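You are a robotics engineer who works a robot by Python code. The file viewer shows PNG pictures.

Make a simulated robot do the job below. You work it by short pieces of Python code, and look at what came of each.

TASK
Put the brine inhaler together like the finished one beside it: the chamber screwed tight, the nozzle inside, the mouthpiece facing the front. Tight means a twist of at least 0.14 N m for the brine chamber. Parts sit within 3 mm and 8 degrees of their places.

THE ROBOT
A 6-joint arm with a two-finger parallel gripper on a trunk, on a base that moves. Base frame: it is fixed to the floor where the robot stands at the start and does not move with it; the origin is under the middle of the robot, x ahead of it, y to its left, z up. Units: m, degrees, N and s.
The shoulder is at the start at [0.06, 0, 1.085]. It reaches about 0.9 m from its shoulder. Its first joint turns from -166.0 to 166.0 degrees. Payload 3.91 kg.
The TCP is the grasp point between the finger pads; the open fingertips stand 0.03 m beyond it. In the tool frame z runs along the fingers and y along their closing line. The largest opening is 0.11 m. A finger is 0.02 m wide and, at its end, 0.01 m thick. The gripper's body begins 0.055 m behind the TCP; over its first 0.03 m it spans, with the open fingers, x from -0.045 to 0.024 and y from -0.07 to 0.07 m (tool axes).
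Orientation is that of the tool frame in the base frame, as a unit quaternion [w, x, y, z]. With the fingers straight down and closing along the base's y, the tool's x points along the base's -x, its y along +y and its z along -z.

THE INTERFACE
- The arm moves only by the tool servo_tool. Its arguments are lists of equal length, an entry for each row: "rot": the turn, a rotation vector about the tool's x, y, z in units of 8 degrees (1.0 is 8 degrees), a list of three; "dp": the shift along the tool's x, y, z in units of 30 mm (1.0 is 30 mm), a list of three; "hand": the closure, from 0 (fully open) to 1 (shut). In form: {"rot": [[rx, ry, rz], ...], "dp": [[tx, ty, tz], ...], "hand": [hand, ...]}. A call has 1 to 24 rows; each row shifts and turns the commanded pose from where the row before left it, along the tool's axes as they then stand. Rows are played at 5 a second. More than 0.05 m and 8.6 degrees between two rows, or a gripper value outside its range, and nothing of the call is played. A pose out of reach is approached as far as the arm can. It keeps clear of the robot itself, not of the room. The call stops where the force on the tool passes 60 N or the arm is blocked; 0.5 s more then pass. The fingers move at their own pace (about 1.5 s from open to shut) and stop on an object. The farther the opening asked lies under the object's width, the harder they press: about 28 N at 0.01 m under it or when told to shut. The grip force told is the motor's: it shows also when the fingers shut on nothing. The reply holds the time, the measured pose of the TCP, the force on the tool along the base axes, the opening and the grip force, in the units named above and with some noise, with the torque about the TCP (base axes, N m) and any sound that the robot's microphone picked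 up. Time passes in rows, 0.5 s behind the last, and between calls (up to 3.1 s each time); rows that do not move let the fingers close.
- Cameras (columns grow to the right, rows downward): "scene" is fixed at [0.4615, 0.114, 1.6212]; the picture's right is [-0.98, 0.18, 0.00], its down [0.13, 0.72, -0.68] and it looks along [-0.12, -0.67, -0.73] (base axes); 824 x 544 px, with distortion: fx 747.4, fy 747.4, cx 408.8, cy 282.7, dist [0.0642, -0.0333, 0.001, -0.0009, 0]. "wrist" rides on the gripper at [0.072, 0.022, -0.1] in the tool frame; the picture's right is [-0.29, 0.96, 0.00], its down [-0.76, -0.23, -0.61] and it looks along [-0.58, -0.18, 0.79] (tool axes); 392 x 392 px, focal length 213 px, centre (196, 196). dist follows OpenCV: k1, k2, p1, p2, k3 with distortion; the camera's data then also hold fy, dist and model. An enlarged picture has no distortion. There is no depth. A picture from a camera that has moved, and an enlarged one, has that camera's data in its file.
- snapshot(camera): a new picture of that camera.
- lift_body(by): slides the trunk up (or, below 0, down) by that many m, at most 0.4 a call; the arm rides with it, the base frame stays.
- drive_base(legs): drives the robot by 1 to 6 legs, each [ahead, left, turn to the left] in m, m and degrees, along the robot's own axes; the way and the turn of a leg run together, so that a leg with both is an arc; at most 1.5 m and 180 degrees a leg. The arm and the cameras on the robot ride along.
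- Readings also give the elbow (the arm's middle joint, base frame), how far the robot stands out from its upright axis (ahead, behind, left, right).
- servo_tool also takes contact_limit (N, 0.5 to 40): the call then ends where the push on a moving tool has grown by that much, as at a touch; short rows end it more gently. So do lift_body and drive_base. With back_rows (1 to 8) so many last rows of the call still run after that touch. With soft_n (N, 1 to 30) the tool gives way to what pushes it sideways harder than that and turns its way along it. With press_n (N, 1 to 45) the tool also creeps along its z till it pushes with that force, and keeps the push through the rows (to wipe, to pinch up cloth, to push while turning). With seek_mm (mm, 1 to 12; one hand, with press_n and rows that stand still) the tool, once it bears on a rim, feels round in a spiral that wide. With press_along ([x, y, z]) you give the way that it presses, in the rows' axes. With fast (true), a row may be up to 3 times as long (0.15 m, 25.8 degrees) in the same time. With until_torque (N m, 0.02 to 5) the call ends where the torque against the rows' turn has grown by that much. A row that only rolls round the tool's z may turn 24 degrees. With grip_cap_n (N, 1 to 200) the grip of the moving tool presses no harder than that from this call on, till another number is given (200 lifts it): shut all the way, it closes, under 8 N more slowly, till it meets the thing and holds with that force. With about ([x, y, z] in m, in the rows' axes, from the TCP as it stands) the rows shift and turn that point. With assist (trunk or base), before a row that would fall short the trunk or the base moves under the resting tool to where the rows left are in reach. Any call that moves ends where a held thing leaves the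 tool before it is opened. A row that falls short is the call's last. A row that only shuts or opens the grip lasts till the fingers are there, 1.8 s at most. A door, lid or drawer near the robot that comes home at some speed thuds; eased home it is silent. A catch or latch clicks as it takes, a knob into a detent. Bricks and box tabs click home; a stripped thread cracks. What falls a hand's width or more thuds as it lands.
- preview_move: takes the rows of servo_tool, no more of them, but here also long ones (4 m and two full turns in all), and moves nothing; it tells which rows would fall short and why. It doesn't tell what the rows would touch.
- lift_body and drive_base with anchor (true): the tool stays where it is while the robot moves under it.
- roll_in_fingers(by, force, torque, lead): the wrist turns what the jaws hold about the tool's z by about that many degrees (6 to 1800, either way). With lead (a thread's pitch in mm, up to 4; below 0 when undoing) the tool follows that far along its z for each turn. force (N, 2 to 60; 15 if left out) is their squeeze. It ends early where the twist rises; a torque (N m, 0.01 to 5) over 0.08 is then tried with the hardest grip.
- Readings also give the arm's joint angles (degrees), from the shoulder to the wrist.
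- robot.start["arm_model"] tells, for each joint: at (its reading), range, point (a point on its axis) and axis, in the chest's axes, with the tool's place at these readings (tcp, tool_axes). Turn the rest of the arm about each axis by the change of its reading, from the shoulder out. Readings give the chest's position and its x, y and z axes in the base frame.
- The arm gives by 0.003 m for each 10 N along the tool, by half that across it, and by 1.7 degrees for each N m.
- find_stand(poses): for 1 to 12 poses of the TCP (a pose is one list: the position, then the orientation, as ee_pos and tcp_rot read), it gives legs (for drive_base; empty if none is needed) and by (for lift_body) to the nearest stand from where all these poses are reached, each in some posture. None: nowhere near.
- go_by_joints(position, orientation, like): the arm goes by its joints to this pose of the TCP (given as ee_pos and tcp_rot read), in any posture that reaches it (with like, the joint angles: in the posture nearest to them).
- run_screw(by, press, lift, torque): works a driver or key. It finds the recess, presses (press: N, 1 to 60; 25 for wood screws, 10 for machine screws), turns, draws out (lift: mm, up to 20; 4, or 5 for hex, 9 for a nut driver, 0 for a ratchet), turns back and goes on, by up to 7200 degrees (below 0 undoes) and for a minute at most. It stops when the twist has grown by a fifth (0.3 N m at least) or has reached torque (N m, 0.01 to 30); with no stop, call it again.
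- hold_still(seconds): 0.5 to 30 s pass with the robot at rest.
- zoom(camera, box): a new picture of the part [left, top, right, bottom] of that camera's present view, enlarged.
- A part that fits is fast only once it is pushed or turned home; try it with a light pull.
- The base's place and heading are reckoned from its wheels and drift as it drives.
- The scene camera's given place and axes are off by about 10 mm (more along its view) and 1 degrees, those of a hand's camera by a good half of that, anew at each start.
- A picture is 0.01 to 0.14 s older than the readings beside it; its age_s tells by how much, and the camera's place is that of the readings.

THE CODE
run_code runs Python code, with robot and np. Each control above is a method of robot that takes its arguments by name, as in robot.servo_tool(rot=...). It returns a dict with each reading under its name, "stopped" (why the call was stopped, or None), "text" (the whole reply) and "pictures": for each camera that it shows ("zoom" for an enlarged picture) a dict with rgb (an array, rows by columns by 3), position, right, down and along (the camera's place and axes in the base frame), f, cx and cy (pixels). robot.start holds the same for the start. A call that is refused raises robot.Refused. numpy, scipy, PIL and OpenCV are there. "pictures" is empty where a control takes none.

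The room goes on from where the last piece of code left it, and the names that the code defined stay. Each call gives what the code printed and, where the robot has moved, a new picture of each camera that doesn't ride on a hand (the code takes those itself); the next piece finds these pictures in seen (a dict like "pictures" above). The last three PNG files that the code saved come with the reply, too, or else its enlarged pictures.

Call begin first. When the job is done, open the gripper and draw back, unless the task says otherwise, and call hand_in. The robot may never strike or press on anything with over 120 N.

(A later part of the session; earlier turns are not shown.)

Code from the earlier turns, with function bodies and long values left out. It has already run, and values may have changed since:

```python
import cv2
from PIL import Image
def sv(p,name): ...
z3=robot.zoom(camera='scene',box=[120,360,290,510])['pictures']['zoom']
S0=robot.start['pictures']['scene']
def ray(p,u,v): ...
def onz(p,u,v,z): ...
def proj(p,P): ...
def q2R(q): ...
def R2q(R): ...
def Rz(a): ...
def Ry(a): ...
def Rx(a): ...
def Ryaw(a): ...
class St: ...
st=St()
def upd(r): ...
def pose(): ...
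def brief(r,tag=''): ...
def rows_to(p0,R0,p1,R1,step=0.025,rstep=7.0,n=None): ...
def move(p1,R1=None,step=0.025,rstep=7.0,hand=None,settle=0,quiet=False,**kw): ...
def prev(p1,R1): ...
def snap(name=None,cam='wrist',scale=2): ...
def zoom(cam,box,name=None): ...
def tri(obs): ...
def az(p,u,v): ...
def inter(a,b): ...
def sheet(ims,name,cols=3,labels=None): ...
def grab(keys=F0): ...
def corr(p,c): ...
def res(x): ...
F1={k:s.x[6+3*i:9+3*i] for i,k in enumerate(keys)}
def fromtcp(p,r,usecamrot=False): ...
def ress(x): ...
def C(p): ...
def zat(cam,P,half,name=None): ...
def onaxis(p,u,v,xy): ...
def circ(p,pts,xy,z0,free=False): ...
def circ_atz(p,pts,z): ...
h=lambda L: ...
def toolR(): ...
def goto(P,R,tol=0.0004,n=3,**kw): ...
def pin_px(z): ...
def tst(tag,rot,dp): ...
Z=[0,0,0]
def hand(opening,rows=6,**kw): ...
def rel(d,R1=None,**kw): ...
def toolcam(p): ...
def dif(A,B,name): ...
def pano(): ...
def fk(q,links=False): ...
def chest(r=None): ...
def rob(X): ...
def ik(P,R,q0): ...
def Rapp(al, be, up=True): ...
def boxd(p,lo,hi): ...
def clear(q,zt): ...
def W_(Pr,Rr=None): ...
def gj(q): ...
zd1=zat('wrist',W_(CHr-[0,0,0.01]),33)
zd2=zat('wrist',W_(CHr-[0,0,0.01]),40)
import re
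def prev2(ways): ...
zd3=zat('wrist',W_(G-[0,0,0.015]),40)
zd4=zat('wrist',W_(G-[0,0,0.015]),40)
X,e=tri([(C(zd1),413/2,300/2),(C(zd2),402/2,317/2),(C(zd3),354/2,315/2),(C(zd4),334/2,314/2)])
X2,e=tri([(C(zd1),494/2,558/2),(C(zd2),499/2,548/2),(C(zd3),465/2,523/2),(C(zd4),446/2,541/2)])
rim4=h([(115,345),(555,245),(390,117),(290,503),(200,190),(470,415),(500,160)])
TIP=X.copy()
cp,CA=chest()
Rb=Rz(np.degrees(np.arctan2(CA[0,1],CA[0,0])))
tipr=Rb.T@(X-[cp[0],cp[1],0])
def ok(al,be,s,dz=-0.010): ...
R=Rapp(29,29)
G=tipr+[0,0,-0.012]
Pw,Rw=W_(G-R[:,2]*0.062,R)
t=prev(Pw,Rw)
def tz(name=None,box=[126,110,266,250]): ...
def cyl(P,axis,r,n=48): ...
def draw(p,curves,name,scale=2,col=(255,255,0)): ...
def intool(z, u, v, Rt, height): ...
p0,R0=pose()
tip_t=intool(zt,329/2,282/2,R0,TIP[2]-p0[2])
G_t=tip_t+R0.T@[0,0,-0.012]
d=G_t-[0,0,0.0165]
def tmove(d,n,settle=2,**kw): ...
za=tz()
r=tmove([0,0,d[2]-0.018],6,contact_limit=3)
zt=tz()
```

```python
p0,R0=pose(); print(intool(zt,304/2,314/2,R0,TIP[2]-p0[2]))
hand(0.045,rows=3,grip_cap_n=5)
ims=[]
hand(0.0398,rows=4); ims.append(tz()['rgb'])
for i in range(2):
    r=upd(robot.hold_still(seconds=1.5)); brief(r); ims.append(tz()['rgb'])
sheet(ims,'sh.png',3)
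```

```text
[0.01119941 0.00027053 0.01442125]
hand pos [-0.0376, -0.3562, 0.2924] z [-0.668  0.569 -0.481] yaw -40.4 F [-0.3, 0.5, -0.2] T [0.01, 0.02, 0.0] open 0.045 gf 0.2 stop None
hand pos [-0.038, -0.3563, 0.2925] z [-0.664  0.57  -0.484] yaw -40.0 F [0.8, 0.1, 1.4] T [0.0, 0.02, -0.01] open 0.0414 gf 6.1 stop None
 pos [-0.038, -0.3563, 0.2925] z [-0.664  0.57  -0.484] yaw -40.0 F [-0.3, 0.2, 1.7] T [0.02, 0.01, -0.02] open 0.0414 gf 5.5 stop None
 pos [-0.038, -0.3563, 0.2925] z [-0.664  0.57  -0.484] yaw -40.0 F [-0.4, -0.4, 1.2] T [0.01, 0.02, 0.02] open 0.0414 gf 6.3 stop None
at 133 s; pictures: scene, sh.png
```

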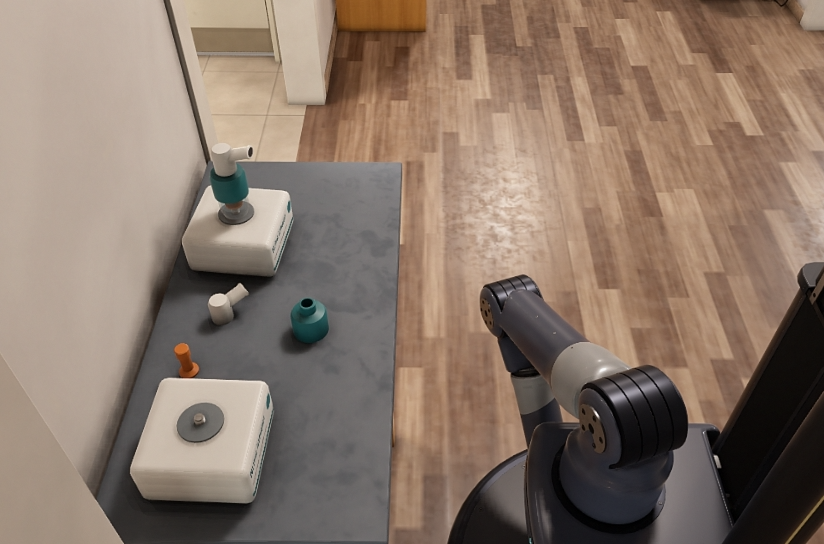

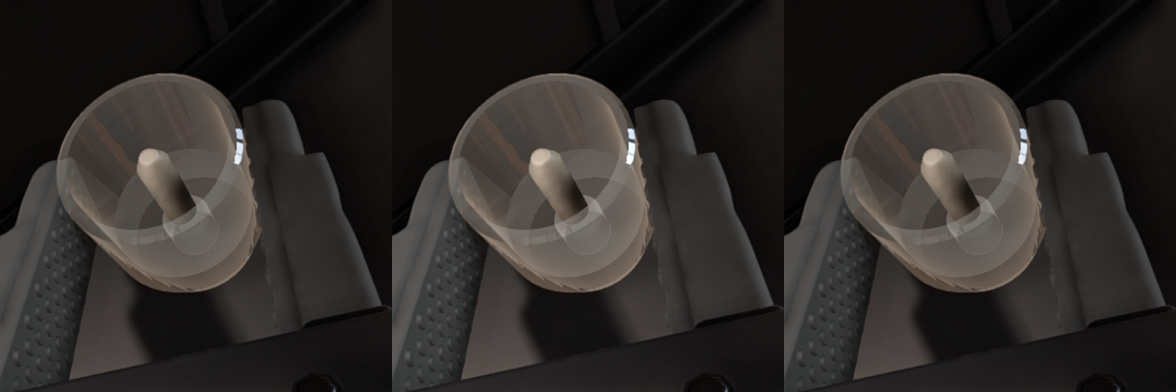

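```python
ims=[]
p0,R0=pose(); back=-R0[:,2].copy(); back[2]=0; back/=np.linalg.norm(back)
r=rel(back*0.003+[0,0,0.005],step=0.003,settle=2); ims.append(tz()['rgb'])
for i in range(2):
    if r['stopped']: break
    t=prev(pose()[0]+back*0.03,R0); print(t)
    r=rel(back*0.03,step=0.006,settle=2); ims.append(tz()['rgb'])
r=upd(robot.hold_still(seconds=4)); brief(r); ims.append(tz()['rgb'])
sheet(ims,'sh.png',4)
```

```text
move pos [-0.0349, -0.3587, 0.2991] z [-0.663  0.57  -0.485] yaw -39.9 F [-0.5, -0.3, -1.1] T [0.0, -0.03, 0.0] open 0.0414 gf 5.9 stop None
every row is in reach
move pos [-0.0118, -0.3767, 0.298] z [-0.663  0.57  -0.485] yaw -39.9 F [-0.3, -0.2, -0.2] T [-0.02, 0.02, -0.04] open 0.0414 gf 6.4 stop None
every row is in reach
move pos [0.0105, -0.3958, 0.2974] z [-0.664  0.569 -0.486] yaw -40.0 F [-0.1, 0.4, -0.2] T [0.04, -0.01, 0.0] open 0.0414 gf 5.4 stop None
 pos [0.0104, -0.3956, 0.2974] z [-0.663  0.57  -0.485] yaw -39.9 F [0.3, -0.4, -0.5] T [-0.02, -0.01, 0.03] open 0.0414 gf 5.7 stop None
at 141 s; pictures: scene, sh.png
```

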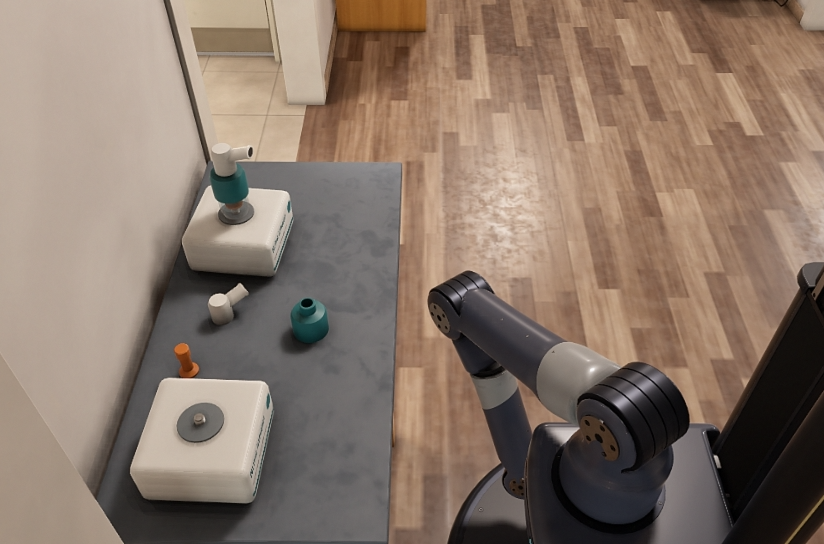

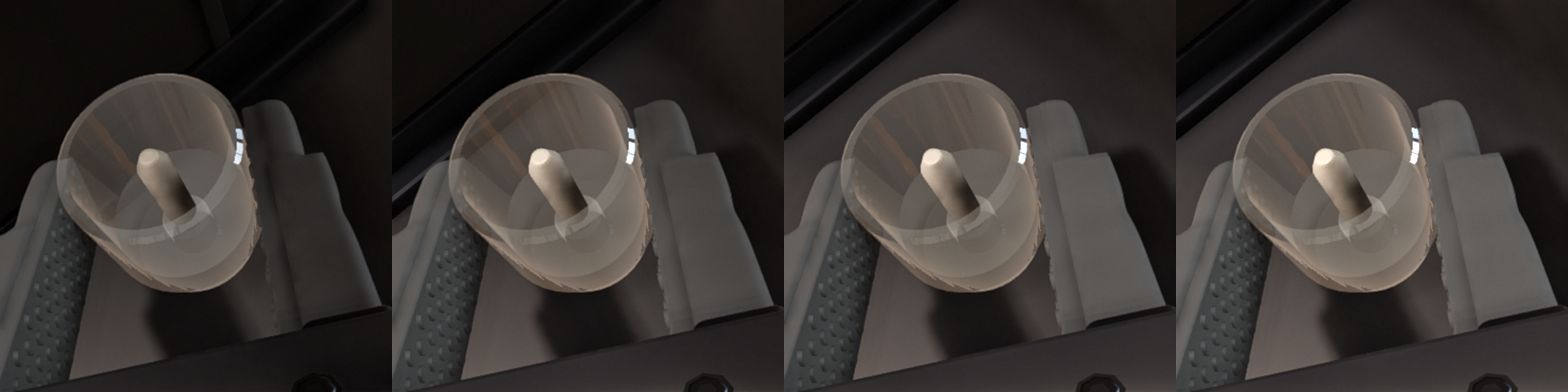

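```python
# chamber in the tool frame
p0,R0=pose()
UP_t=R0.T@np.array([0,0,1.]); print('up in tool',UP_t)
zt=tz('zt.png')
Rside0=R0.copy(); head0=np.degrees(np.arctan2(R0[1,2],R0[0,2])); print('heading',head0)
def Rside(hd): return Rz(hd-head0)@Rside0
BOT_t=np.array([0.0112,0.0002,0.0144])-UP_t*0.0417; print(BOT_t)
def sidepose(bot,hd):
    R=Rside(hd); return np.array(bot)-R@BOT_t,R
def ikw(P,R,zt_,q0):
    cp,CA=chest(); cp=cp.copy(); cp[2]=zt_
    return ik(CA@(P-cp),CA@R,q0)
print('now',p0+R0@BOT_t)
q=np.array(st.r['joint angles'])
path=[([0.02,-0.48,0.27],125,0.774),([0.04,-0.60,0.29],110,0.774),([0.04,-0.70,0.33],100,0.774),([0.04,-0.70,0.64],100,1.085),([0.10,-0.72,0.75],90,1.085),([0.16,-0.70,0.85],80,1.085),([0.24,-0.64,0.95],70,1.085),([0.36,-0.55,0.98],60,1.085),([0.5,-0.44,0.96],50,1.085),([0.616,-0.392,0.93],50,1.085)]
for bot,hd,zt_ in path:
    P,R=sidepose(bot,hd); q,e=ikw(P,R,zt_,q); Pp,Rr,pts=fk(q,True); cp,CA=chest(); cp=cp.copy();cp[2]=zt_
    print(bot,hd,np.round(q),round(e,2),'elbow',np.round(cp+CA.T@pts[3],2),'wrist',np.round(cp+CA.T@pts[5],2))
for zt_ in (0.95,1.085):
  qq=q.copy()
  for hd in (80,60,40,20,0,-20,-40,-60):
    P,R=sidepose([0.616,-0.392,0.90],hd); qq,e=ikw(P,R,zt_,qq); print(zt_,hd,np.round(qq),round(e,2))
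```

```text
up in tool [ 0.87428287  0.00585401 -0.48538149]
heading 139.29798390456844
[-2.52575959e-02 -4.41120441e-05  3.46404079e-02]
now [-0.00318477 -0.38374953  0.25850365]
[0.02, -0.48, 0.27] 125 [ 68. 101.   0.  89. -27.  52.   5.] 0.0 elbow [ 0.15 -0.73  0.73] wrist [ 0.13 -0.64  0.41]
[0.04, -0.6, 0.29] 110 [ 75.  97.   0.  70. -15.  74.  -4.] 0.0 elbow [ 0.1  -0.74  0.76] wrist [ 0.11 -0.79  0.43]
[0.04, -0.7, 0.33] 100 [ 80.  96.   0.  52. -10.  93.  -6.] 0.0 elbow [ 0.08 -0.74  0.77] wrist [ 0.07 -0.89  0.47]
[0.04, -0.7, 0.64] 100 [ 80.  96.   0.  51. -10.  93.  -6.] 0.0 elbow [ 0.08 -0.74  1.08] wrist [ 0.07 -0.89  0.78]
[0.1, -0.72, 0.75] 90 [ 77.  82.   0.  59.   2. 100.   1.] 0.0 elbow [ 0.09 -0.73  1.17] wrist [ 0.1  -0.92  0.89]
[0.16, -0.7, 0.85] 80 [ 74.  66.   0.  72.  13. 102.  10.] 0.0 elbow [ 0.11 -0.69  1.26] wrist [ 0.13 -0.89  0.99]
[0.24, -0.64, 0.95] 70 [ 67.  48.   0.  88.  27. 100.  21.] 0.0 elbow [ 0.13 -0.62  1.35] wrist [ 0.17 -0.83  1.09]
[0.36, -0.55, 0.98] 60 [ 51.  37.   0. 102.  47.  86.  33.] 0.0 elbow [ 0.17 -0.55  1.39] wrist [ 0.26 -0.72  1.12]
[0.5, -0.44, 0.96] 50 [ 26.  37.   0. 108.  75.  65.  38.] 0.0 elbow [ 0.24 -0.49  1.39] wrist [ 0.37 -0.59  1.1 ]
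[0.616, -0.392, 0.93] 50 [11. 48.  0. 93. 83. 57. 45.] 0.0 elbow [ 0.32 -0.47  1.35] wrist [ 0.49 -0.54  1.07]
0.95 80 [12. 49.  0. 67. 58. 88. 61.] 0.0
0.95 60 [12. 40.  0. 84. 68. 70. 62.] 0.0
0.95 40 [ 9. 32.  0. 97. 82. 50. 61.] 0.0
0.95 20 [  3.  26.   0. 107. 106.  31.  53.] 0.0
0.95 0 [ -8.  23.   0. 111. 164.  16.  13.] 2.83
0.95 -20 [ -8.  22.   0. 107. 164.   4.  24.] 51.5
0.95 -40 [-27.  31.   0. 100.  94. -46. 119.] 0.0
0.95 -60 [-31.  38.   0.  87. 110. -66. 117.] 0.0
1.085 80 [12. 62.  0. 69. 60. 80. 48.] 0.0
1.085 60 [12. 55.  0. 85. 75. 64. 44.] 0.0
1.085 40 [ 9. 50.  0. 99. 98. 51. 35.] 0.0
1.085 20 [  3.  47.   0. 109. 133.  42.  20.] 0.0
1.085 0 [ -5.  45.   0. 112. 164.  38.   9.] 13.54
1.085 -20 [ -5.  43.   0. 110. 164.  28.  21.] 63.34
1.085 -40 [ -7.  39.   0. 104. 164.   7.  38.] 107.46
1.085 -60 [-31.  54.   0.  88. 101. -61. 136.] 0.0
at 141 s; pictures: zt.png
```

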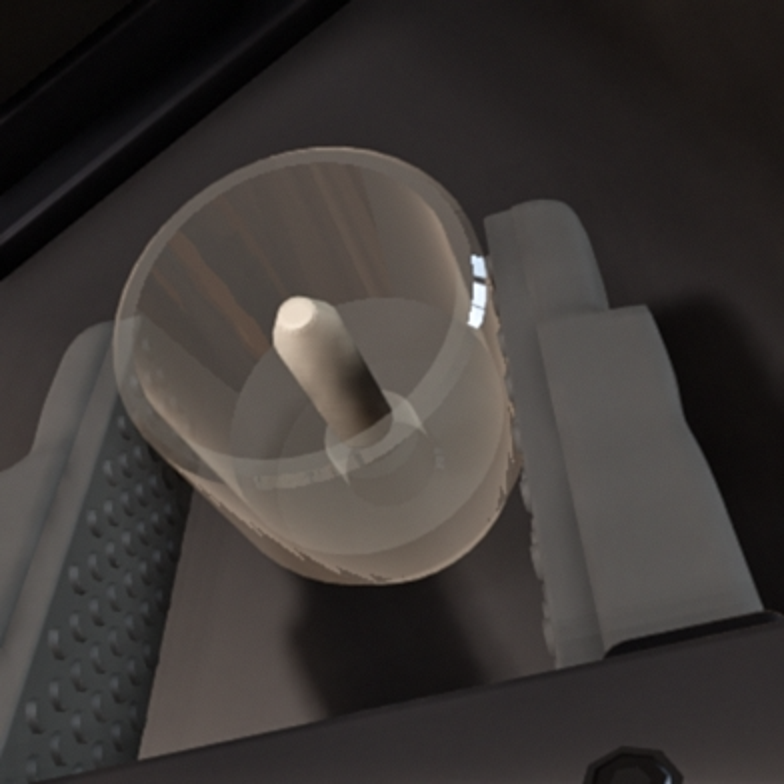

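```python
qq=q.copy()
for bot,hd in (([0.40,-0.47,0.93],55),([0.47,-0.39,0.90],50),([0.47,-0.39,0.82],50)):
    P,R=sidepose(bot,hd); qq,e=ikw(P,R,1.085,qq); Pp,Rr,pts=fk(qq,True); print(np.round(qq),e,np.round(rob(np.array([0.024,-0.362,1.085])+chest()[1].T@pts[5]),2))
ref=zt['rgb']
def carry(bot,hd,step=0.012,rstep=2.5):
    P,R=sidepose(bot,hd); t=prev(P,R)
    if 'every' not in t: print(t); return False
    r=move(P,R,step=step,rstep=rstep,settle=1); print(r['joint angles'])
    return not r['stopped']
okk=carry([0.02,-0.48,0.275],125) and carry([0.04,-0.60,0.29],110) and carry([0.04,-0.66,0.33],100)
zt=tz('zt.png')
```

```text
[ 40.  40.   0. 114.  62.  71.  26.] 4.797110420917657e-13 [ 0.31 -0.21  1.07]
[ 21.  44.   0. 117.  87.  60.  21.] 1.3775091656299925e-13 [ 0.35 -0.11  1.04]
[ 21.  60.   0. 114.  93.  60.   8.] 1.549595461917672e-13 [ 0.35 -0.11  0.96]
move pos [0.03, -0.4959, 0.3155] z [-0.504  0.714 -0.486] yaw -54.5 F [-0.4, -1.0, -0.6] T [0.02, 0.0, -0.07] open 0.0414 gf 5.8 stop None
[67.8, 100.0, 0.0, 90.5, -27.5, 51.4, 5.4]
move pos [0.046, -0.6164, 0.3285] z [-0.299  0.823 -0.483] yaw -68.9 F [0.1, 0.5, -0.4] T [0.0, 0.0, 0.01] open 0.0414 gf 5.7 stop None
[75.2, 96.3, 0.0, 70.5, -15.0, 73.7, -4.4]
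move pos [0.0431, -0.6766, 0.369] z [-0.151  0.861 -0.486] yaw -80.0 F [-0.3, 0.1, 0.0] T [-0.02, -0.04, 0.01] open 0.0414 gf 5.9 stop None
[79.7, 92.6, 0.0, 62.4, -9.6, 85.5, -4.7]
at 148 s; pictures: scene, zt.png
```

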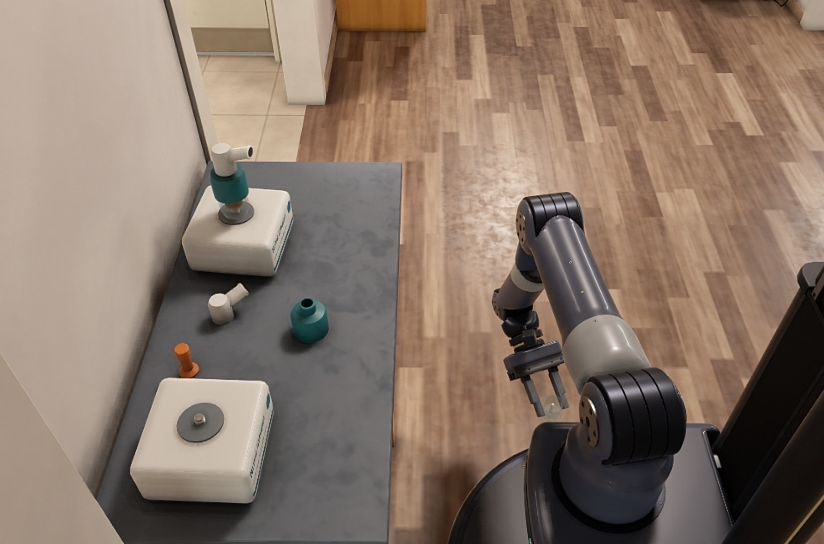

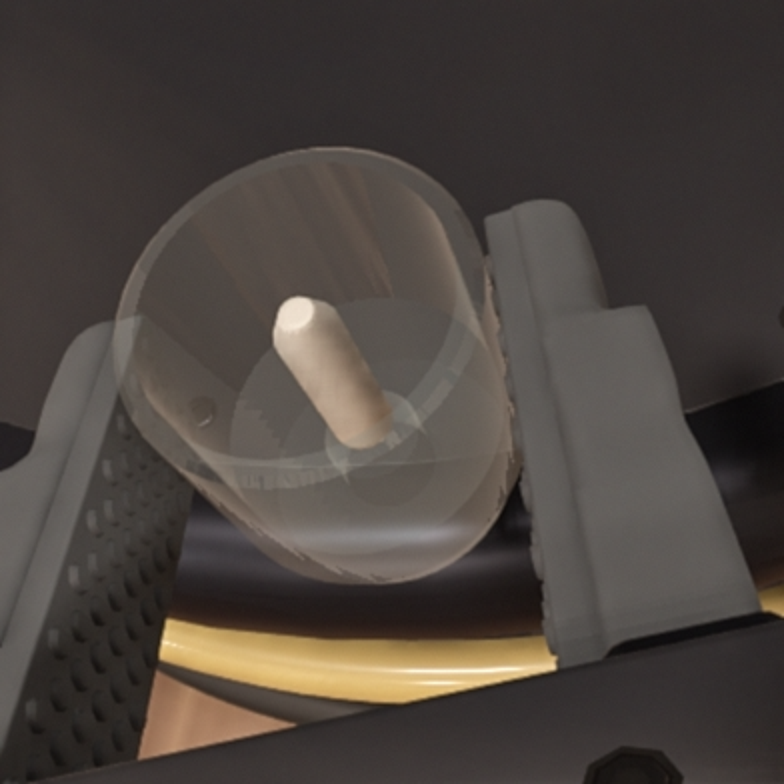

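```python
r=upd(robot.lift_body(by=0.31)); brief(r); print(r['chest position'])
okk=(not r['stopped']) and carry([0.10,-0.70,0.75],90) and carry([0.16,-0.68,0.86],80) and carry([0.24,-0.62,0.94],70) and carry([0.38,-0.47,0.94],55) and carry([0.47,-0.39,0.91],50)
zt=tz('zt.png'); w=snap('w.png')
```

```text
pos [0.042, -0.6785, 0.6784] z [-0.155  0.86  -0.486] yaw -79.9 F [0.0, 0.6, -0.2] T [-0.02, 0.0, 0.0] open 0.0414 gf 6.1 stop None
[0.0233, -0.3639, 1.0835]
move pos [0.1016, -0.7179, 0.7898] z [ 0.     0.874 -0.486] yaw -89.0 F [0.2, 0.1, 0.1] T [-0.04, 0.0, -0.01] open 0.0414 gf 5.7 stop None
[76.7, 79.3, 0.0, 65.3, 1.8, 96.3, 0.7]
move pos [0.1565, -0.6983, 0.8993] z [ 0.153  0.861 -0.485] yaw -99.5 F [-0.5, -0.1, -0.9] T [-0.02, -0.01, 0.02] open 0.0414 gf 6.0 stop None
[73.8, 62.8, 0.0, 77.6, 13.2, 99.5, 9.2]
move pos [0.2326, -0.6347, 0.9789] z [ 0.292  0.822 -0.489] yaw -108.7 F [0.5, -0.5, 0.3] T [-0.03, -0.02, 0.02] open 0.0414 gf 5.6 stop None
[66.8, 46.8, 0.0, 93.1, 27.3, 96.1, 19.4]
move pos [0.3712, -0.4858, 0.9798] z [ 0.506  0.716 -0.481] yaw -124.6 F [-0.3, 0.2, -0.3] T [0.01, 0.0, -0.02] open 0.0414 gf 5.4 stop None
[43.1, 36.9, 0.0, 116.8, 60.4, 72.3, 25.7]
move pos [0.4582, -0.4034, 0.9489] z [ 0.563  0.67  -0.484] yaw -129.4 F [0.3, -0.4, -1.3] T [0.04, -0.03, -0.01] open 0.0414 gf 5.3 stop None
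[21.5, 42.0, 0.0, 117.8, 85.8, 60.5, 22.7]
at 167 s; pictures: scene, zt.png, w.png
```

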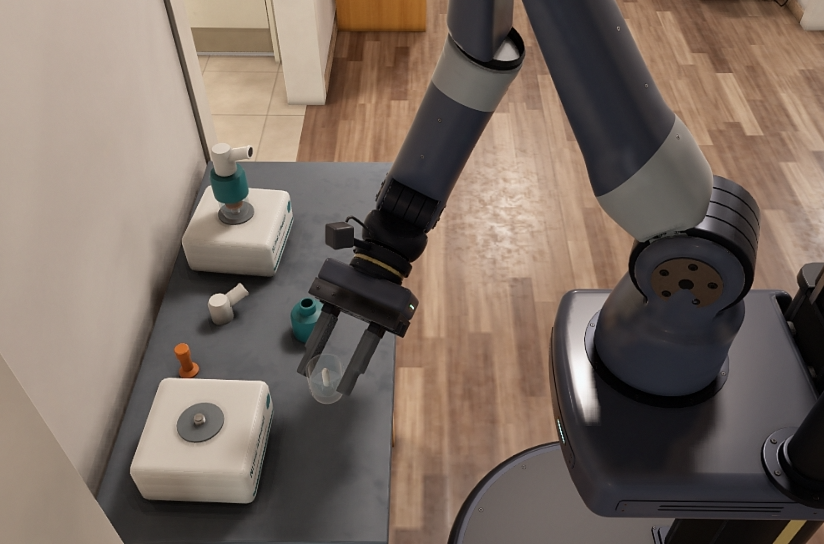

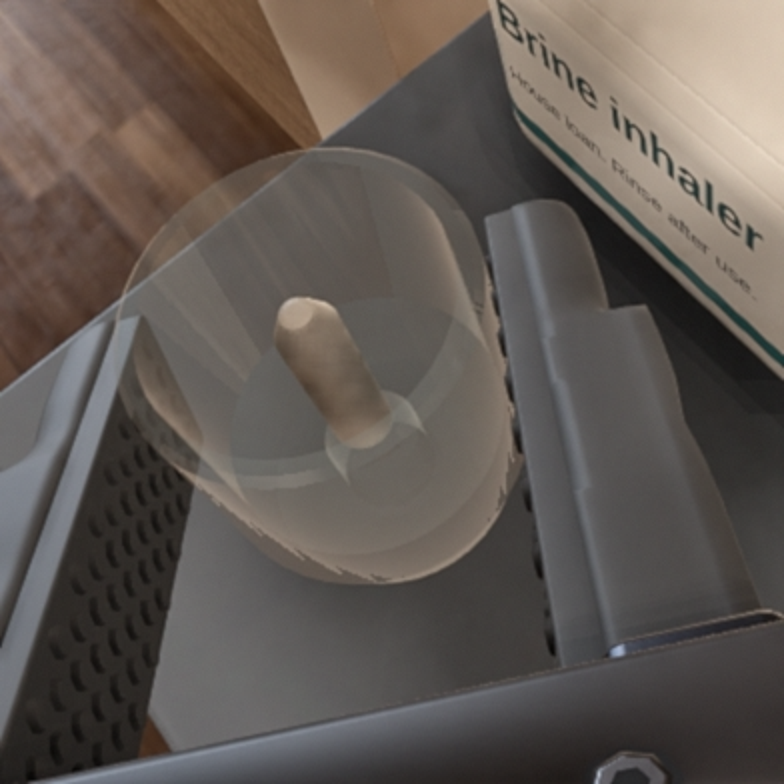

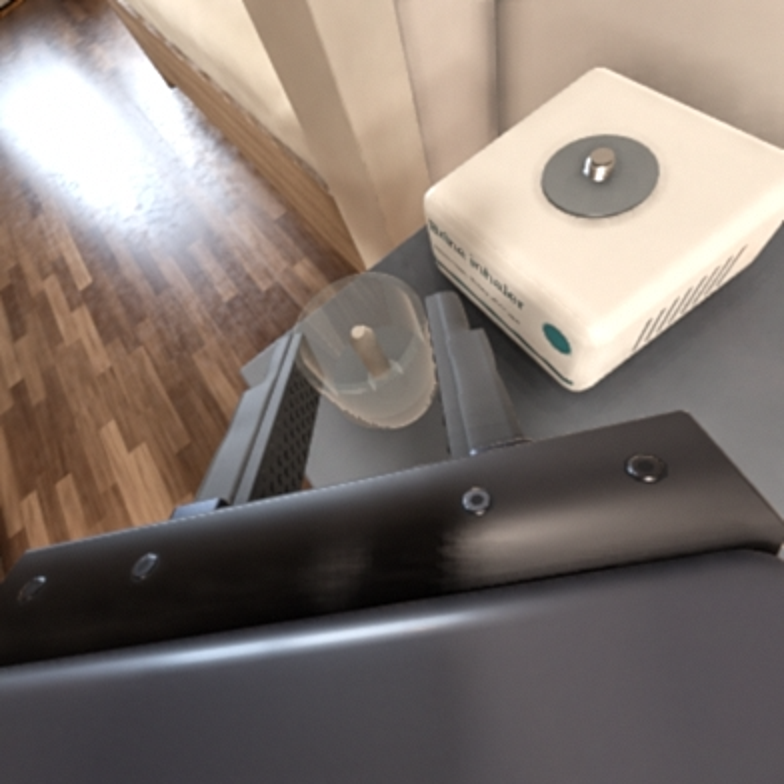

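```python
zst1=zat('wrist',F1['stud'],33,'zst1.png')
carry([0.465,-0.378,0.835],50)
r=rel([0,0,-0.010],step=0.003,contact_limit=2.5)
for i in range(5):
    if r['stopped']: break
    r=rel([0,0,-0.002],step=0.001,contact_limit=2,settle=0)
r=upd(robot.hold_still(seconds=1)); print(r['text'][:200])
p0,R0=pose(); print('bottom',p0+R0@BOT_t)
zs=zat('scene',p0,45,'zs.png')
```

```text
move pos [0.4529, -0.3917, 0.8743] z [ 0.562  0.667 -0.49 ] yaw -129.2 F [0.0, 0.3, -0.9] T [-0.02, 0.0, -0.02] open 0.0414 gf 5.8 stop None
[20.1, 56.1, 0.0, 116.6, 94.5, 59.8, 7.7]
move pos [0.453, -0.3912, 0.8647] z [ 0.563  0.665 -0.49 ] yaw -129.1 F [0.0, 0.3, 0.0] T [0.02, 0.01, 0.03] open 0.0414 gf 5.4 stop None
move pos [0.4527, -0.3929, 0.8626] z [ 0.563  0.665 -0.49 ] yaw -129.1 F [0.0, -0.1, -0.1] T [0.0, -0.03, 0.02] open 0.0414 gf 5.7 stop None
move pos [0.4526, -0.3923, 0.8591] z [ 0.561  0.666 -0.492] yaw -128.9 F [0.2, 0.3, -0.8] T [-0.01, -0.01, -0.01] open 0.0414 gf 5.2 stop None
move pos [0.4536, -0.3932, 0.8576] z [ 0.561  0.666 -0.492] yaw -128.9 F [-0.2, 0.1, 0.2] T [0.03, -0.01, -0.02] open 0.0414 gf 5.7 stop stopped in row 3: the force on the tool changed by as much as was asked; the commanded pose now lies on the row's line, as far along as the tool got
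time_s: 174.2
ee_pos: [0.4536, -0.3932, 0.8577]
tcp_rot: [-0.21, 0.781, 0.368, 0.458]
wrist_force: [0.4, 0.7, -0.6]
mean force: [-0.24, -0.11, -0.24]
wrist_torque: [0.02, 0.02, 0.01]
opening: 0.0414
g
bottom [ 0.46520107 -0.37978199  0.8186708 ]
at 174 s; pictures: scene, zst1.png, zs.png
```

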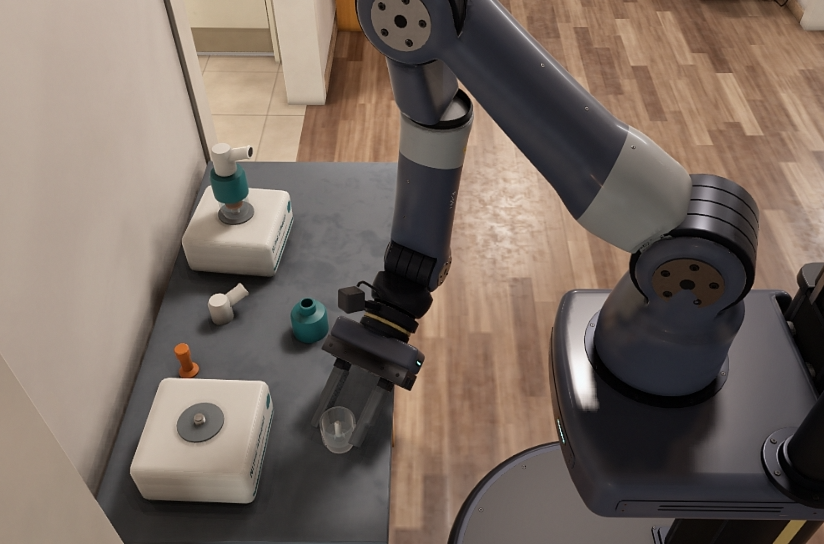

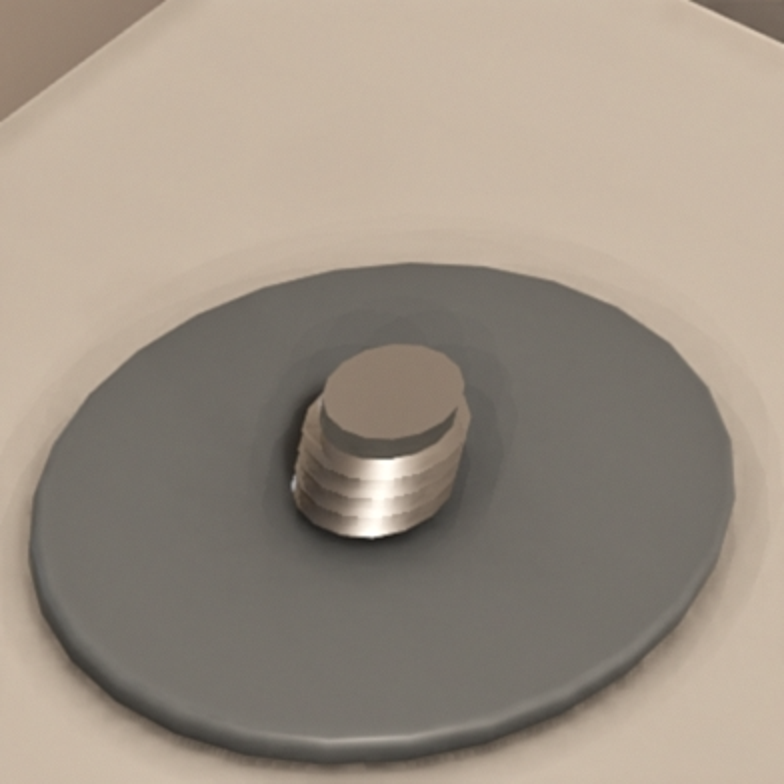

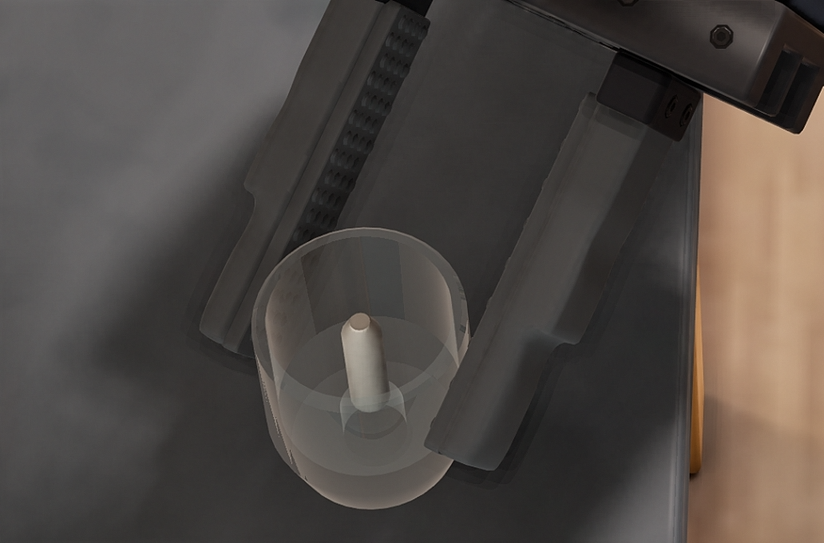

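```python
hand(0.065,rows=4)
tmove([0,0,-0.045],5,settle=0)
rel([0,0,0.10],step=0.02)
P=np.array([0.48,-0.41,1.0]);R=Ryaw(-11)
q,e=ikw(P,R,1.085,[0,30,0,100,0,50,0]); print(q,e)
gj(q)
move([0.6155,-0.392,0.985],Ryaw(-11),settle=2)
zst2=zat('wrist',F1['stud'],33,'zst2.png')
zs=zat('scene',[0.465,-0.38,0.85],45,'zs.png')
print(st.r['text'])
```

```text
hand pos [0.4533, -0.393, 0.8572] z [ 0.561  0.666 -0.492] yaw -128.9 F [0.0, 0.3, 0.5] T [0.02, 0.06, -0.03] open 0.0645 gf 0.1 stop None
t pos [0.4286, -0.4233, 0.8796] z [ 0.561  0.666 -0.492] yaw -128.9 F [0.0, -1.2, 0.5] T [0.0, 0.0, 0.0] open 0.0645 gf 0.1 stop None
move pos [0.427, -0.4243, 0.9808] z [ 0.561  0.666 -0.492] yaw -128.9 F [0.0, 0.5, -0.5] T [-0.03, 0.04, 0.0] open 0.0645 gf 0.0 stop None
[-6.20755571e+00  2.72277172e+01  0.00000000e+00  9.77274067e+01
  3.82863889e-02  5.49952786e+01  5.78117370e+00] 4.41440345340737e-12
gj pos [0.4822, -0.4104, 0.9986] z [-0.005 -0.006 -1.   ] yaw -10.9 F [0.4, -0.4, 0.4] T [-0.02, -0.02, -0.04] open 0.0645 gf 0.1 stop None
[-6.2, 27.5, 0.0, 97.5, -0.3, 55.2, 5.9] [0.0244, -0.3607, 1.0839]
move pos [0.613, -0.392, 0.9843] z [ 0.004 -0.    -1.   ] yaw -11.0 F [0.2, 0.4, -0.5] T [-0.03, 0.01, 0.01] open 0.0645 gf 0.1 stop None
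time_s: 183.4
ee_pos: [0.613, -0.392, 0.9843]
tcp_rot: [0.002, 0.096, 0.995, 0.0]
wrist_force: [0.2, 0.4, -0.5]
mean force: [0.38, -0.14, -0.1]
wrist_torque: [-0.03, 0.01, 0.01]
opening: 0.0645
gripper_force: 0.1
joint angles: [-9.3, 45.3, 0.0, 69.9, 0.2, 64.5, 8.8]
elbow: [0.3195, -0.3813, 1.3608]
joints allow a turn about the tool's z of: [160.0, -180.0]
trunk travel left (down, up): [-0.524, 0.066]
robot x, y, heading: [0.0279, -0.3644, -11.5]
stands out: [0.63, 0.296, 0.296, 0.296]
chest position: [0.0248, -0.3607, 1.0838]
chest axes: [[0.9803, -0.1977, -0.001], [0.1977, 0.9803, -0.0006], [0.0011, 0.0004, 1.0]]
at 183 s; pictures: scene, zst2.png, zs.png
```

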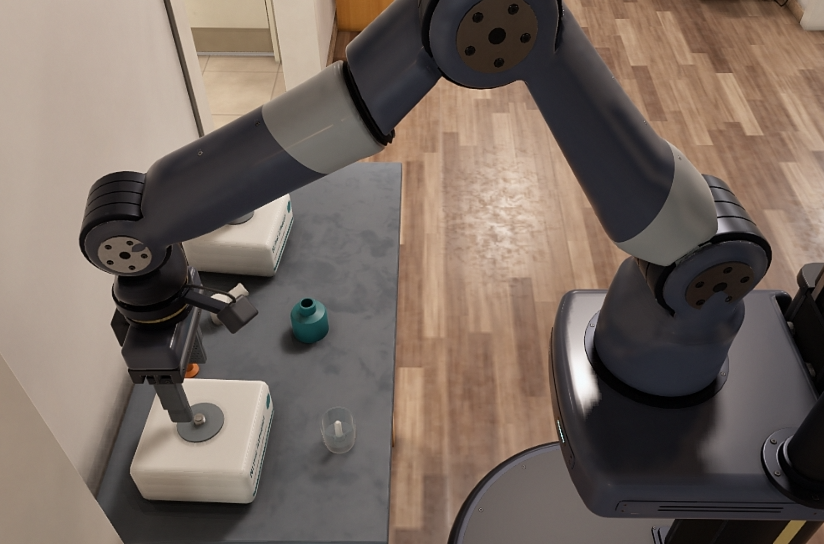

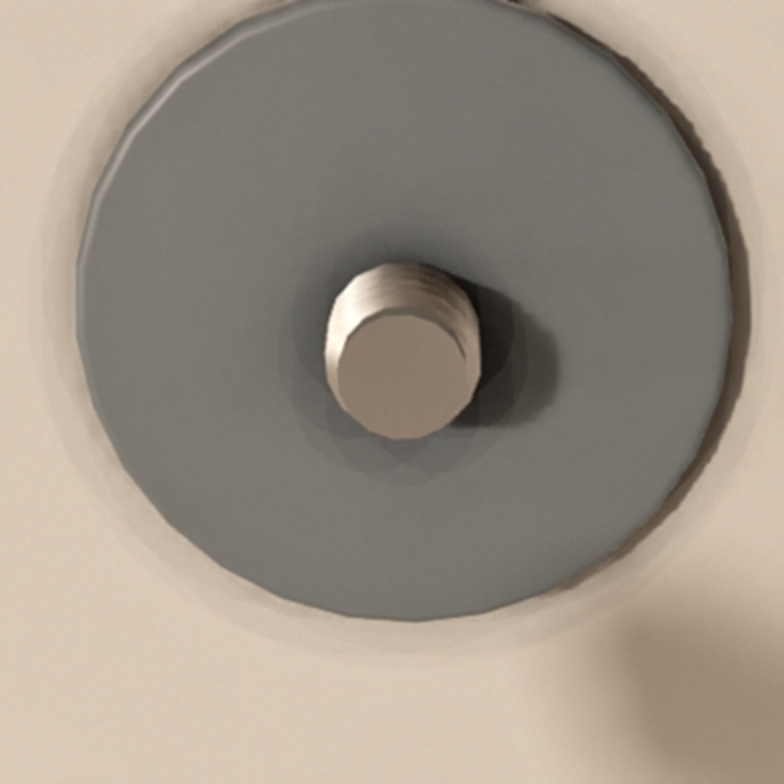

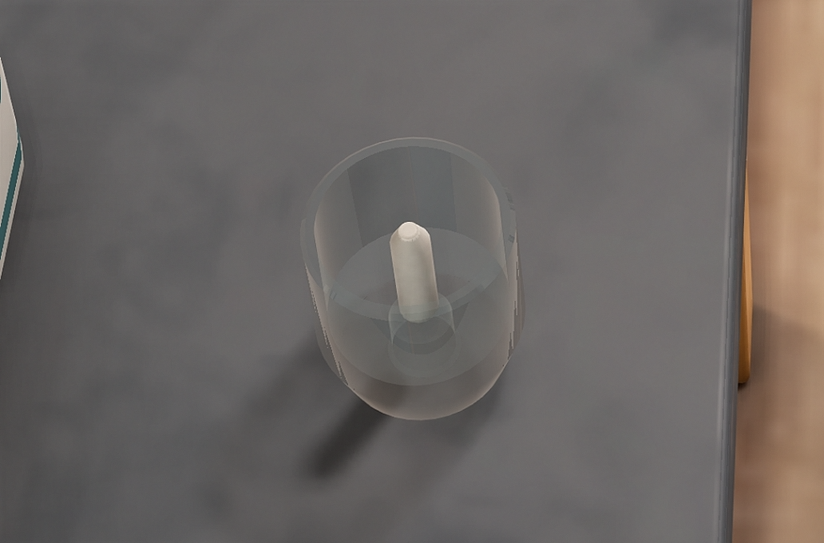

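```python
X,e=tri([(C(zst1),394/2,391/2),(C(zst2),402/2,376/2)]); print(X,e)
X,e=tri([(C(zst1),394/2,391/2),(C(zst2),402/2,376/2),(C(z3),387,209)]); print(X,e)
print(onz(C(zst2),402/2,376/2,0.902),onz(C(zst1),394/2,391/2,0.902), onz(C(zst2),404/2,307/2,0.8925))
A_,B_=onz(C(S0),210,162,0.82),onz(C(S0),97,495,0.82); d=(B_-A_)[:2]; d/=np.linalg.norm(d); nW=np.array([d[1],-d[0]])
print(A_,B_,'dist to back edge',[(k,round(float((A_[:2]-F1[k][:2])@nW),3)) for k in F1])
X=onz(C(zs),409,230,0.8615); print(X); CH=X[:2]
move([*CH,0.985],Ryaw(-11))
move([*CH,0.91],Ryaw(-11),settle=2)
zc2=zat('wrist',X,40,'zc2.png')
```

```text
[ 0.61612401 -0.39126419  0.90095137] [0.0004, 0.0004]
[ 0.61606211 -0.39145536  0.90144005] [0.0002, 0.0007, 0.0006]
[ 0.61542433 -0.39071397  0.902     ] [ 0.61541572 -0.39195821  0.902     ] [ 0.6139444  -0.38984763  0.8925    ]
[ 0.61461534 -0.9719537   0.82      ] [ 0.74527448 -0.36682753  0.82      ] dist to back edge [('stud', 0.121), ('teal', 0.216), ('noz', 0.065), ('pin', 0.266), ('mouth', 0.09)]
[ 0.46473421 -0.38203367  0.8615    ]
move pos [0.4635, -0.3827, 0.9863] z [-0.004  0.002 -1.   ] yaw -11.1 F [0.3, 1.1, 0.0] T [-0.02, 0.03, -0.05] open 0.0645 gf 0.0 stop None
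move pos [0.4656, -0.381, 0.9103] z [ 0.004 -0.    -1.   ] yaw -11.0 F [0.1, -0.4, 0.7] T [0.0, 0.03, -0.01] open 0.0645 gf 0.1 stop None
at 186 s; pictures: scene, zc2.png
```

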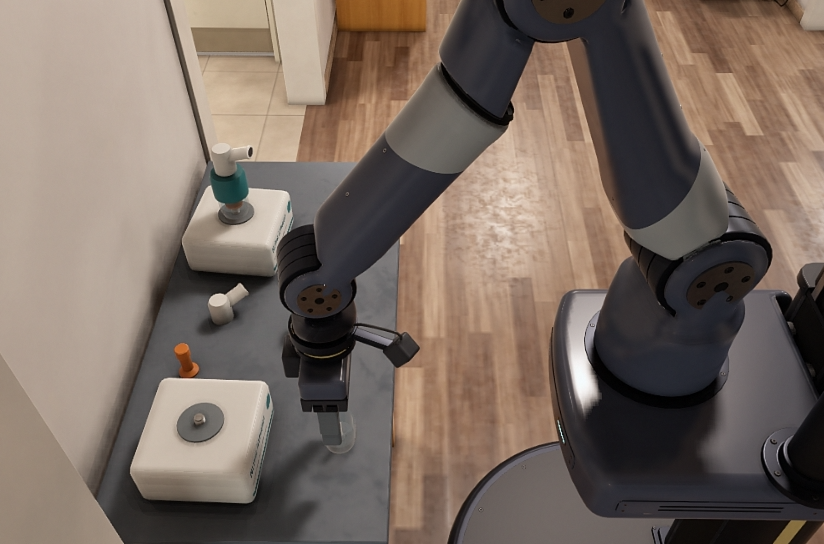

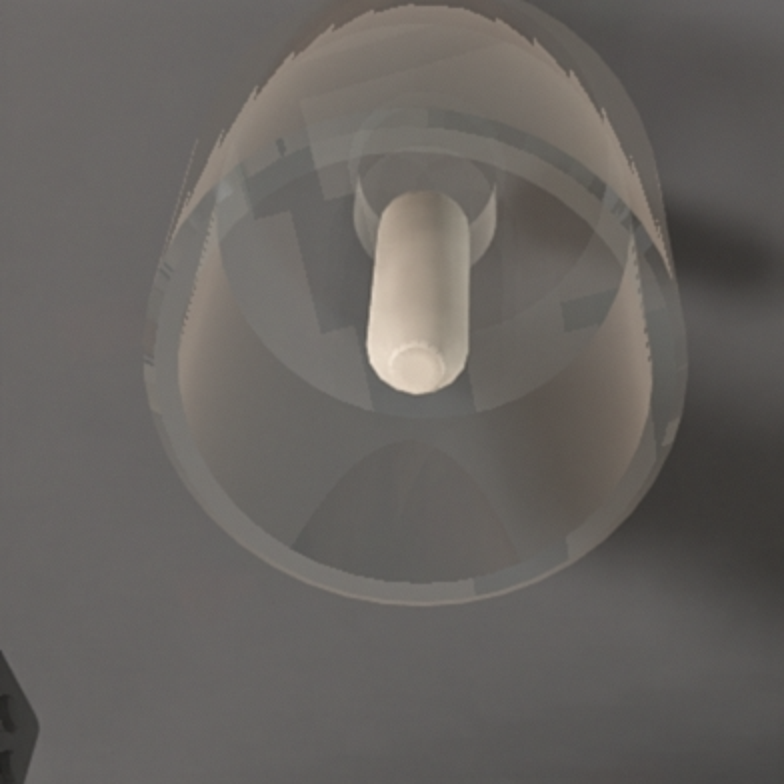

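```python
X=onz(C(zc2),417/2,368/2,0.8615); print(X); CH=(CH+X[:2])/2
move([*CH,0.8615],Ryaw(-11),step=0.01,settle=2,contact_limit=4)
def roll(deg,per=16,settle=2,**kw):
    n=int(np.ceil(abs(deg)/per))
    r=upd(robot.servo_tool(rot=[[0,0,deg/n/8]]*n+[Z]*settle,dp=[Z]*(n+settle),hand=[st.hand]*(n+settle),**kw)); brief(r,'roll'); return r
BX=[152,162,218,228]
zz=[tz(box=BX)]
roll(-90); zz.append(tz(box=BX))
roll(90); zz.append(tz(box=BX))
roll(90); zz.append(tz(box=BX))
roll(-90); zz.append(tz(box=BX))
print(proj(toolcam(zz[0]),[0,0,0]))
sheet([z['rgb'] for z in zz],'sh.png',3)
```

```text
[ 0.46408616 -0.37915647  0.8615    ]
move pos [0.4645, -0.3791, 0.8599] z [ 0.004 -0.    -1.   ] yaw -11.0 F [0.9, 0.0, 0.2] T [0.02, -0.01, 0.01] open 0.0645 gf 0.1 stop None
roll pos [0.4664, -0.3802, 0.8602] z [-0.006  0.001 -1.   ] yaw 79.0 F [-1.0, 0.3, 0.5] T [0.01, -0.03, 0.04] open 0.0645 gf 0.1 stop None
roll pos [0.4665, -0.3801, 0.8606] z [-0.004  0.004 -1.   ] yaw -11.1 F [0.0, 0.2, -0.6] T [-0.01, -0.02, -0.02] open 0.0645 gf 0.1 stop None
roll pos [0.4668, -0.3801, 0.8604] z [-0.002  0.006 -1.   ] yaw -101.0 F [0.0, -0.4, 0.2] T [-0.02, 0.0, 0.0] open 0.0645 gf 0.1 stop None
roll pos [0.4667, -0.3805, 0.8599] z [-0.003  0.008 -1.   ] yaw -11.0 F [-0.1, 0.1, -1.0] T [0.03, 0.02, 0.01] open 0.0645 gf 0.1 stop None
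[195.89652941 193.23226194]
at 197 s; pictures: scene, sh.png
```

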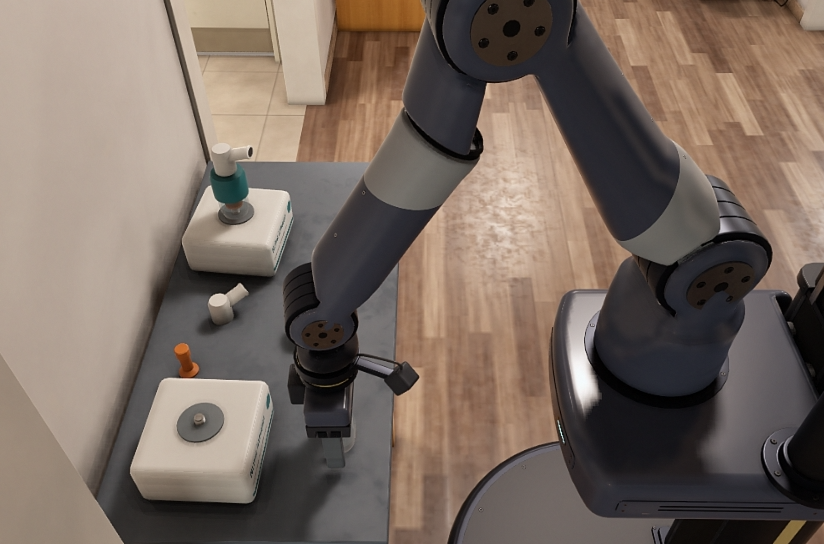

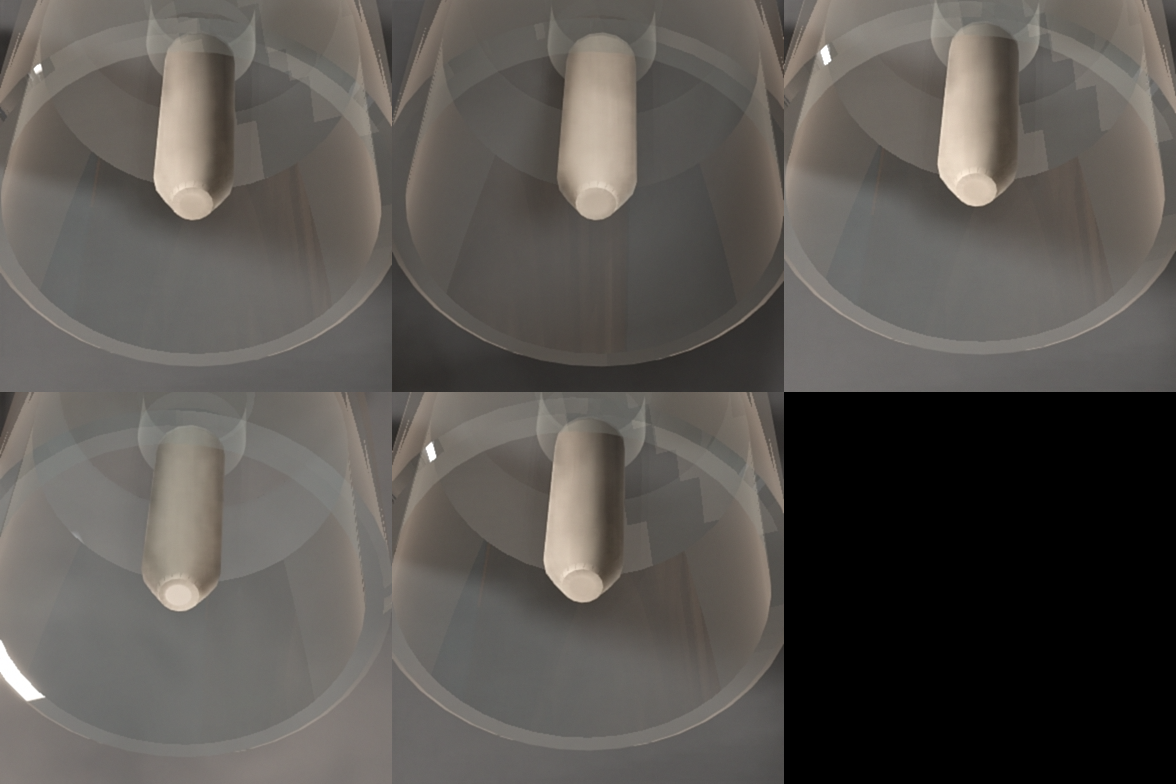

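```python
tmove([0.0012,0,-0.001],1); z0=tz(box=BX)
hand(0.046,rows=4,grip_cap_n=5)
hand(0.0398,rows=4); z1_=tz(box=BX)
r=rel([0,0,0.003],step=0.002,settle=3); z2_=tz(box=BX)
r=upd(robot.hold_still(seconds=2)); brief(r); z3_=tz(box=BX)
sheet([z['rgb'] for z in (z0,z1_,z2_,z3_)],'sh.png',4)
```

```text
t pos [0.4641, -0.3785, 0.8622] z [-0.003  0.008 -1.   ] yaw -11.0 F [-0.3, 0.0, 0.0] T [0.0, -0.01, 0.02] open 0.0645 gf 0.0 stop None
hand pos [0.4641, -0.3786, 0.8621] z [-0.002  0.    -1.   ] yaw -11.1 F [0.9, -1.1, -0.2] T [-0.01, 0.01, -0.01] open 0.046 gf 0.0 stop None
hand pos [0.465, -0.3801, 0.8627] z [-0.004 -0.002 -1.   ] yaw -11.1 F [0.2, 0.5, 0.0] T [0.0, -0.02, 0.0] open 0.0413 gf 5.7 stop None
move pos [0.4638, -0.381, 0.8662] z [-0.004 -0.002 -1.   ] yaw -11.1 F [-0.5, 0.3, -0.6] T [0.01, 0.01, -0.01] open 0.0413 gf 5.8 stop None
 pos [0.4638, -0.381, 0.8662] z [-0.004 -0.002 -1.   ] yaw -11.1 F [0.0, -0.4, 0.0] T [0.01, 0.0, -0.03] open 0.0413 gf 5.8 stop None
at 204 s; pictures: scene, sh.png
```

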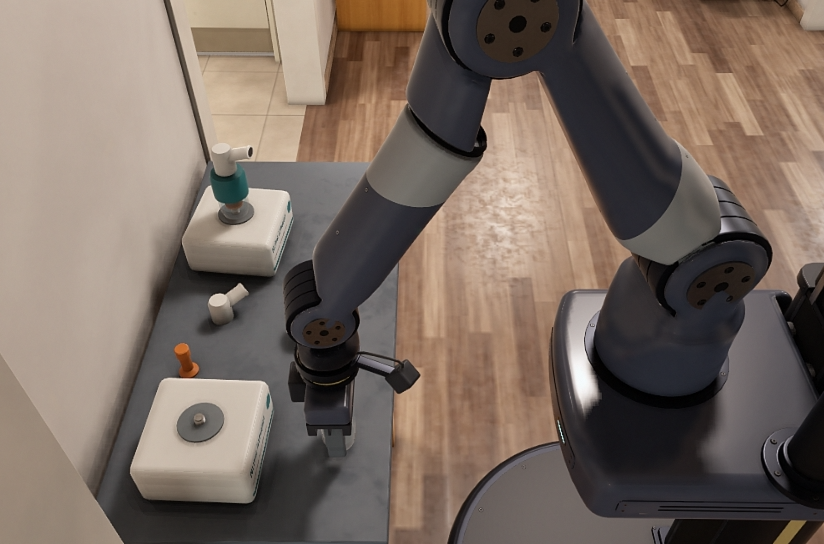

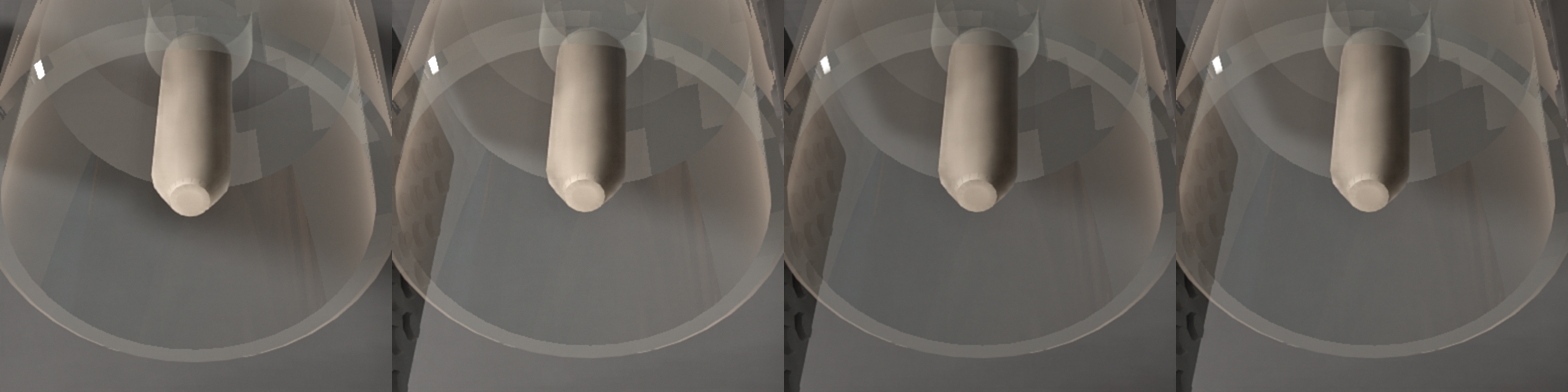

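```python
ST=np.array([0.6158,-0.3913,0.9015])
r=move([0.464,-0.381,0.957],Ryaw(-11),step=0.01)
if not r['stopped']: r=move([0.54,-0.386,0.957],Ryaw(30),step=0.01,rstep=5)
if not r['stopped']: r=move([ST[0],ST[1],0.955],Ryaw(79),step=0.01,rstep=5,settle=2)
BX2=[157,130,223,196]
zt=tz('zt.png',box=BX2); zt0=tz(box=BX)
zs=zat('scene',ST+[0,0,0.012],33,'zs.png')
sheet([zt0['rgb']],'sh.png',1)
```

```text
move pos [0.4646, -0.3805, 0.956] z [ 0.001  0.01  -1.   ] yaw -11.1 F [-0.5, -0.6, 0.8] T [-0.05, 0.0, 0.02] open 0.0413 gf 5.6 stop None
move pos [0.5399, -0.3856, 0.9574] z [ 0.003 -0.003 -1.   ] yaw 30.3 F [0.5, -0.9, 0.0] T [-0.02, 0.0, -0.03] open 0.0413 gf 5.4 stop None
move pos [0.6142, -0.3915, 0.9542] z [-0.004 -0.001 -1.   ] yaw 79.1 F [-0.1, 0.3, -1.3] T [-0.02, -0.03, 0.02] open 0.0413 gf 5.9 stop None
at 212 s; pictures: scene, zt.png, zs.png, sh.png
```

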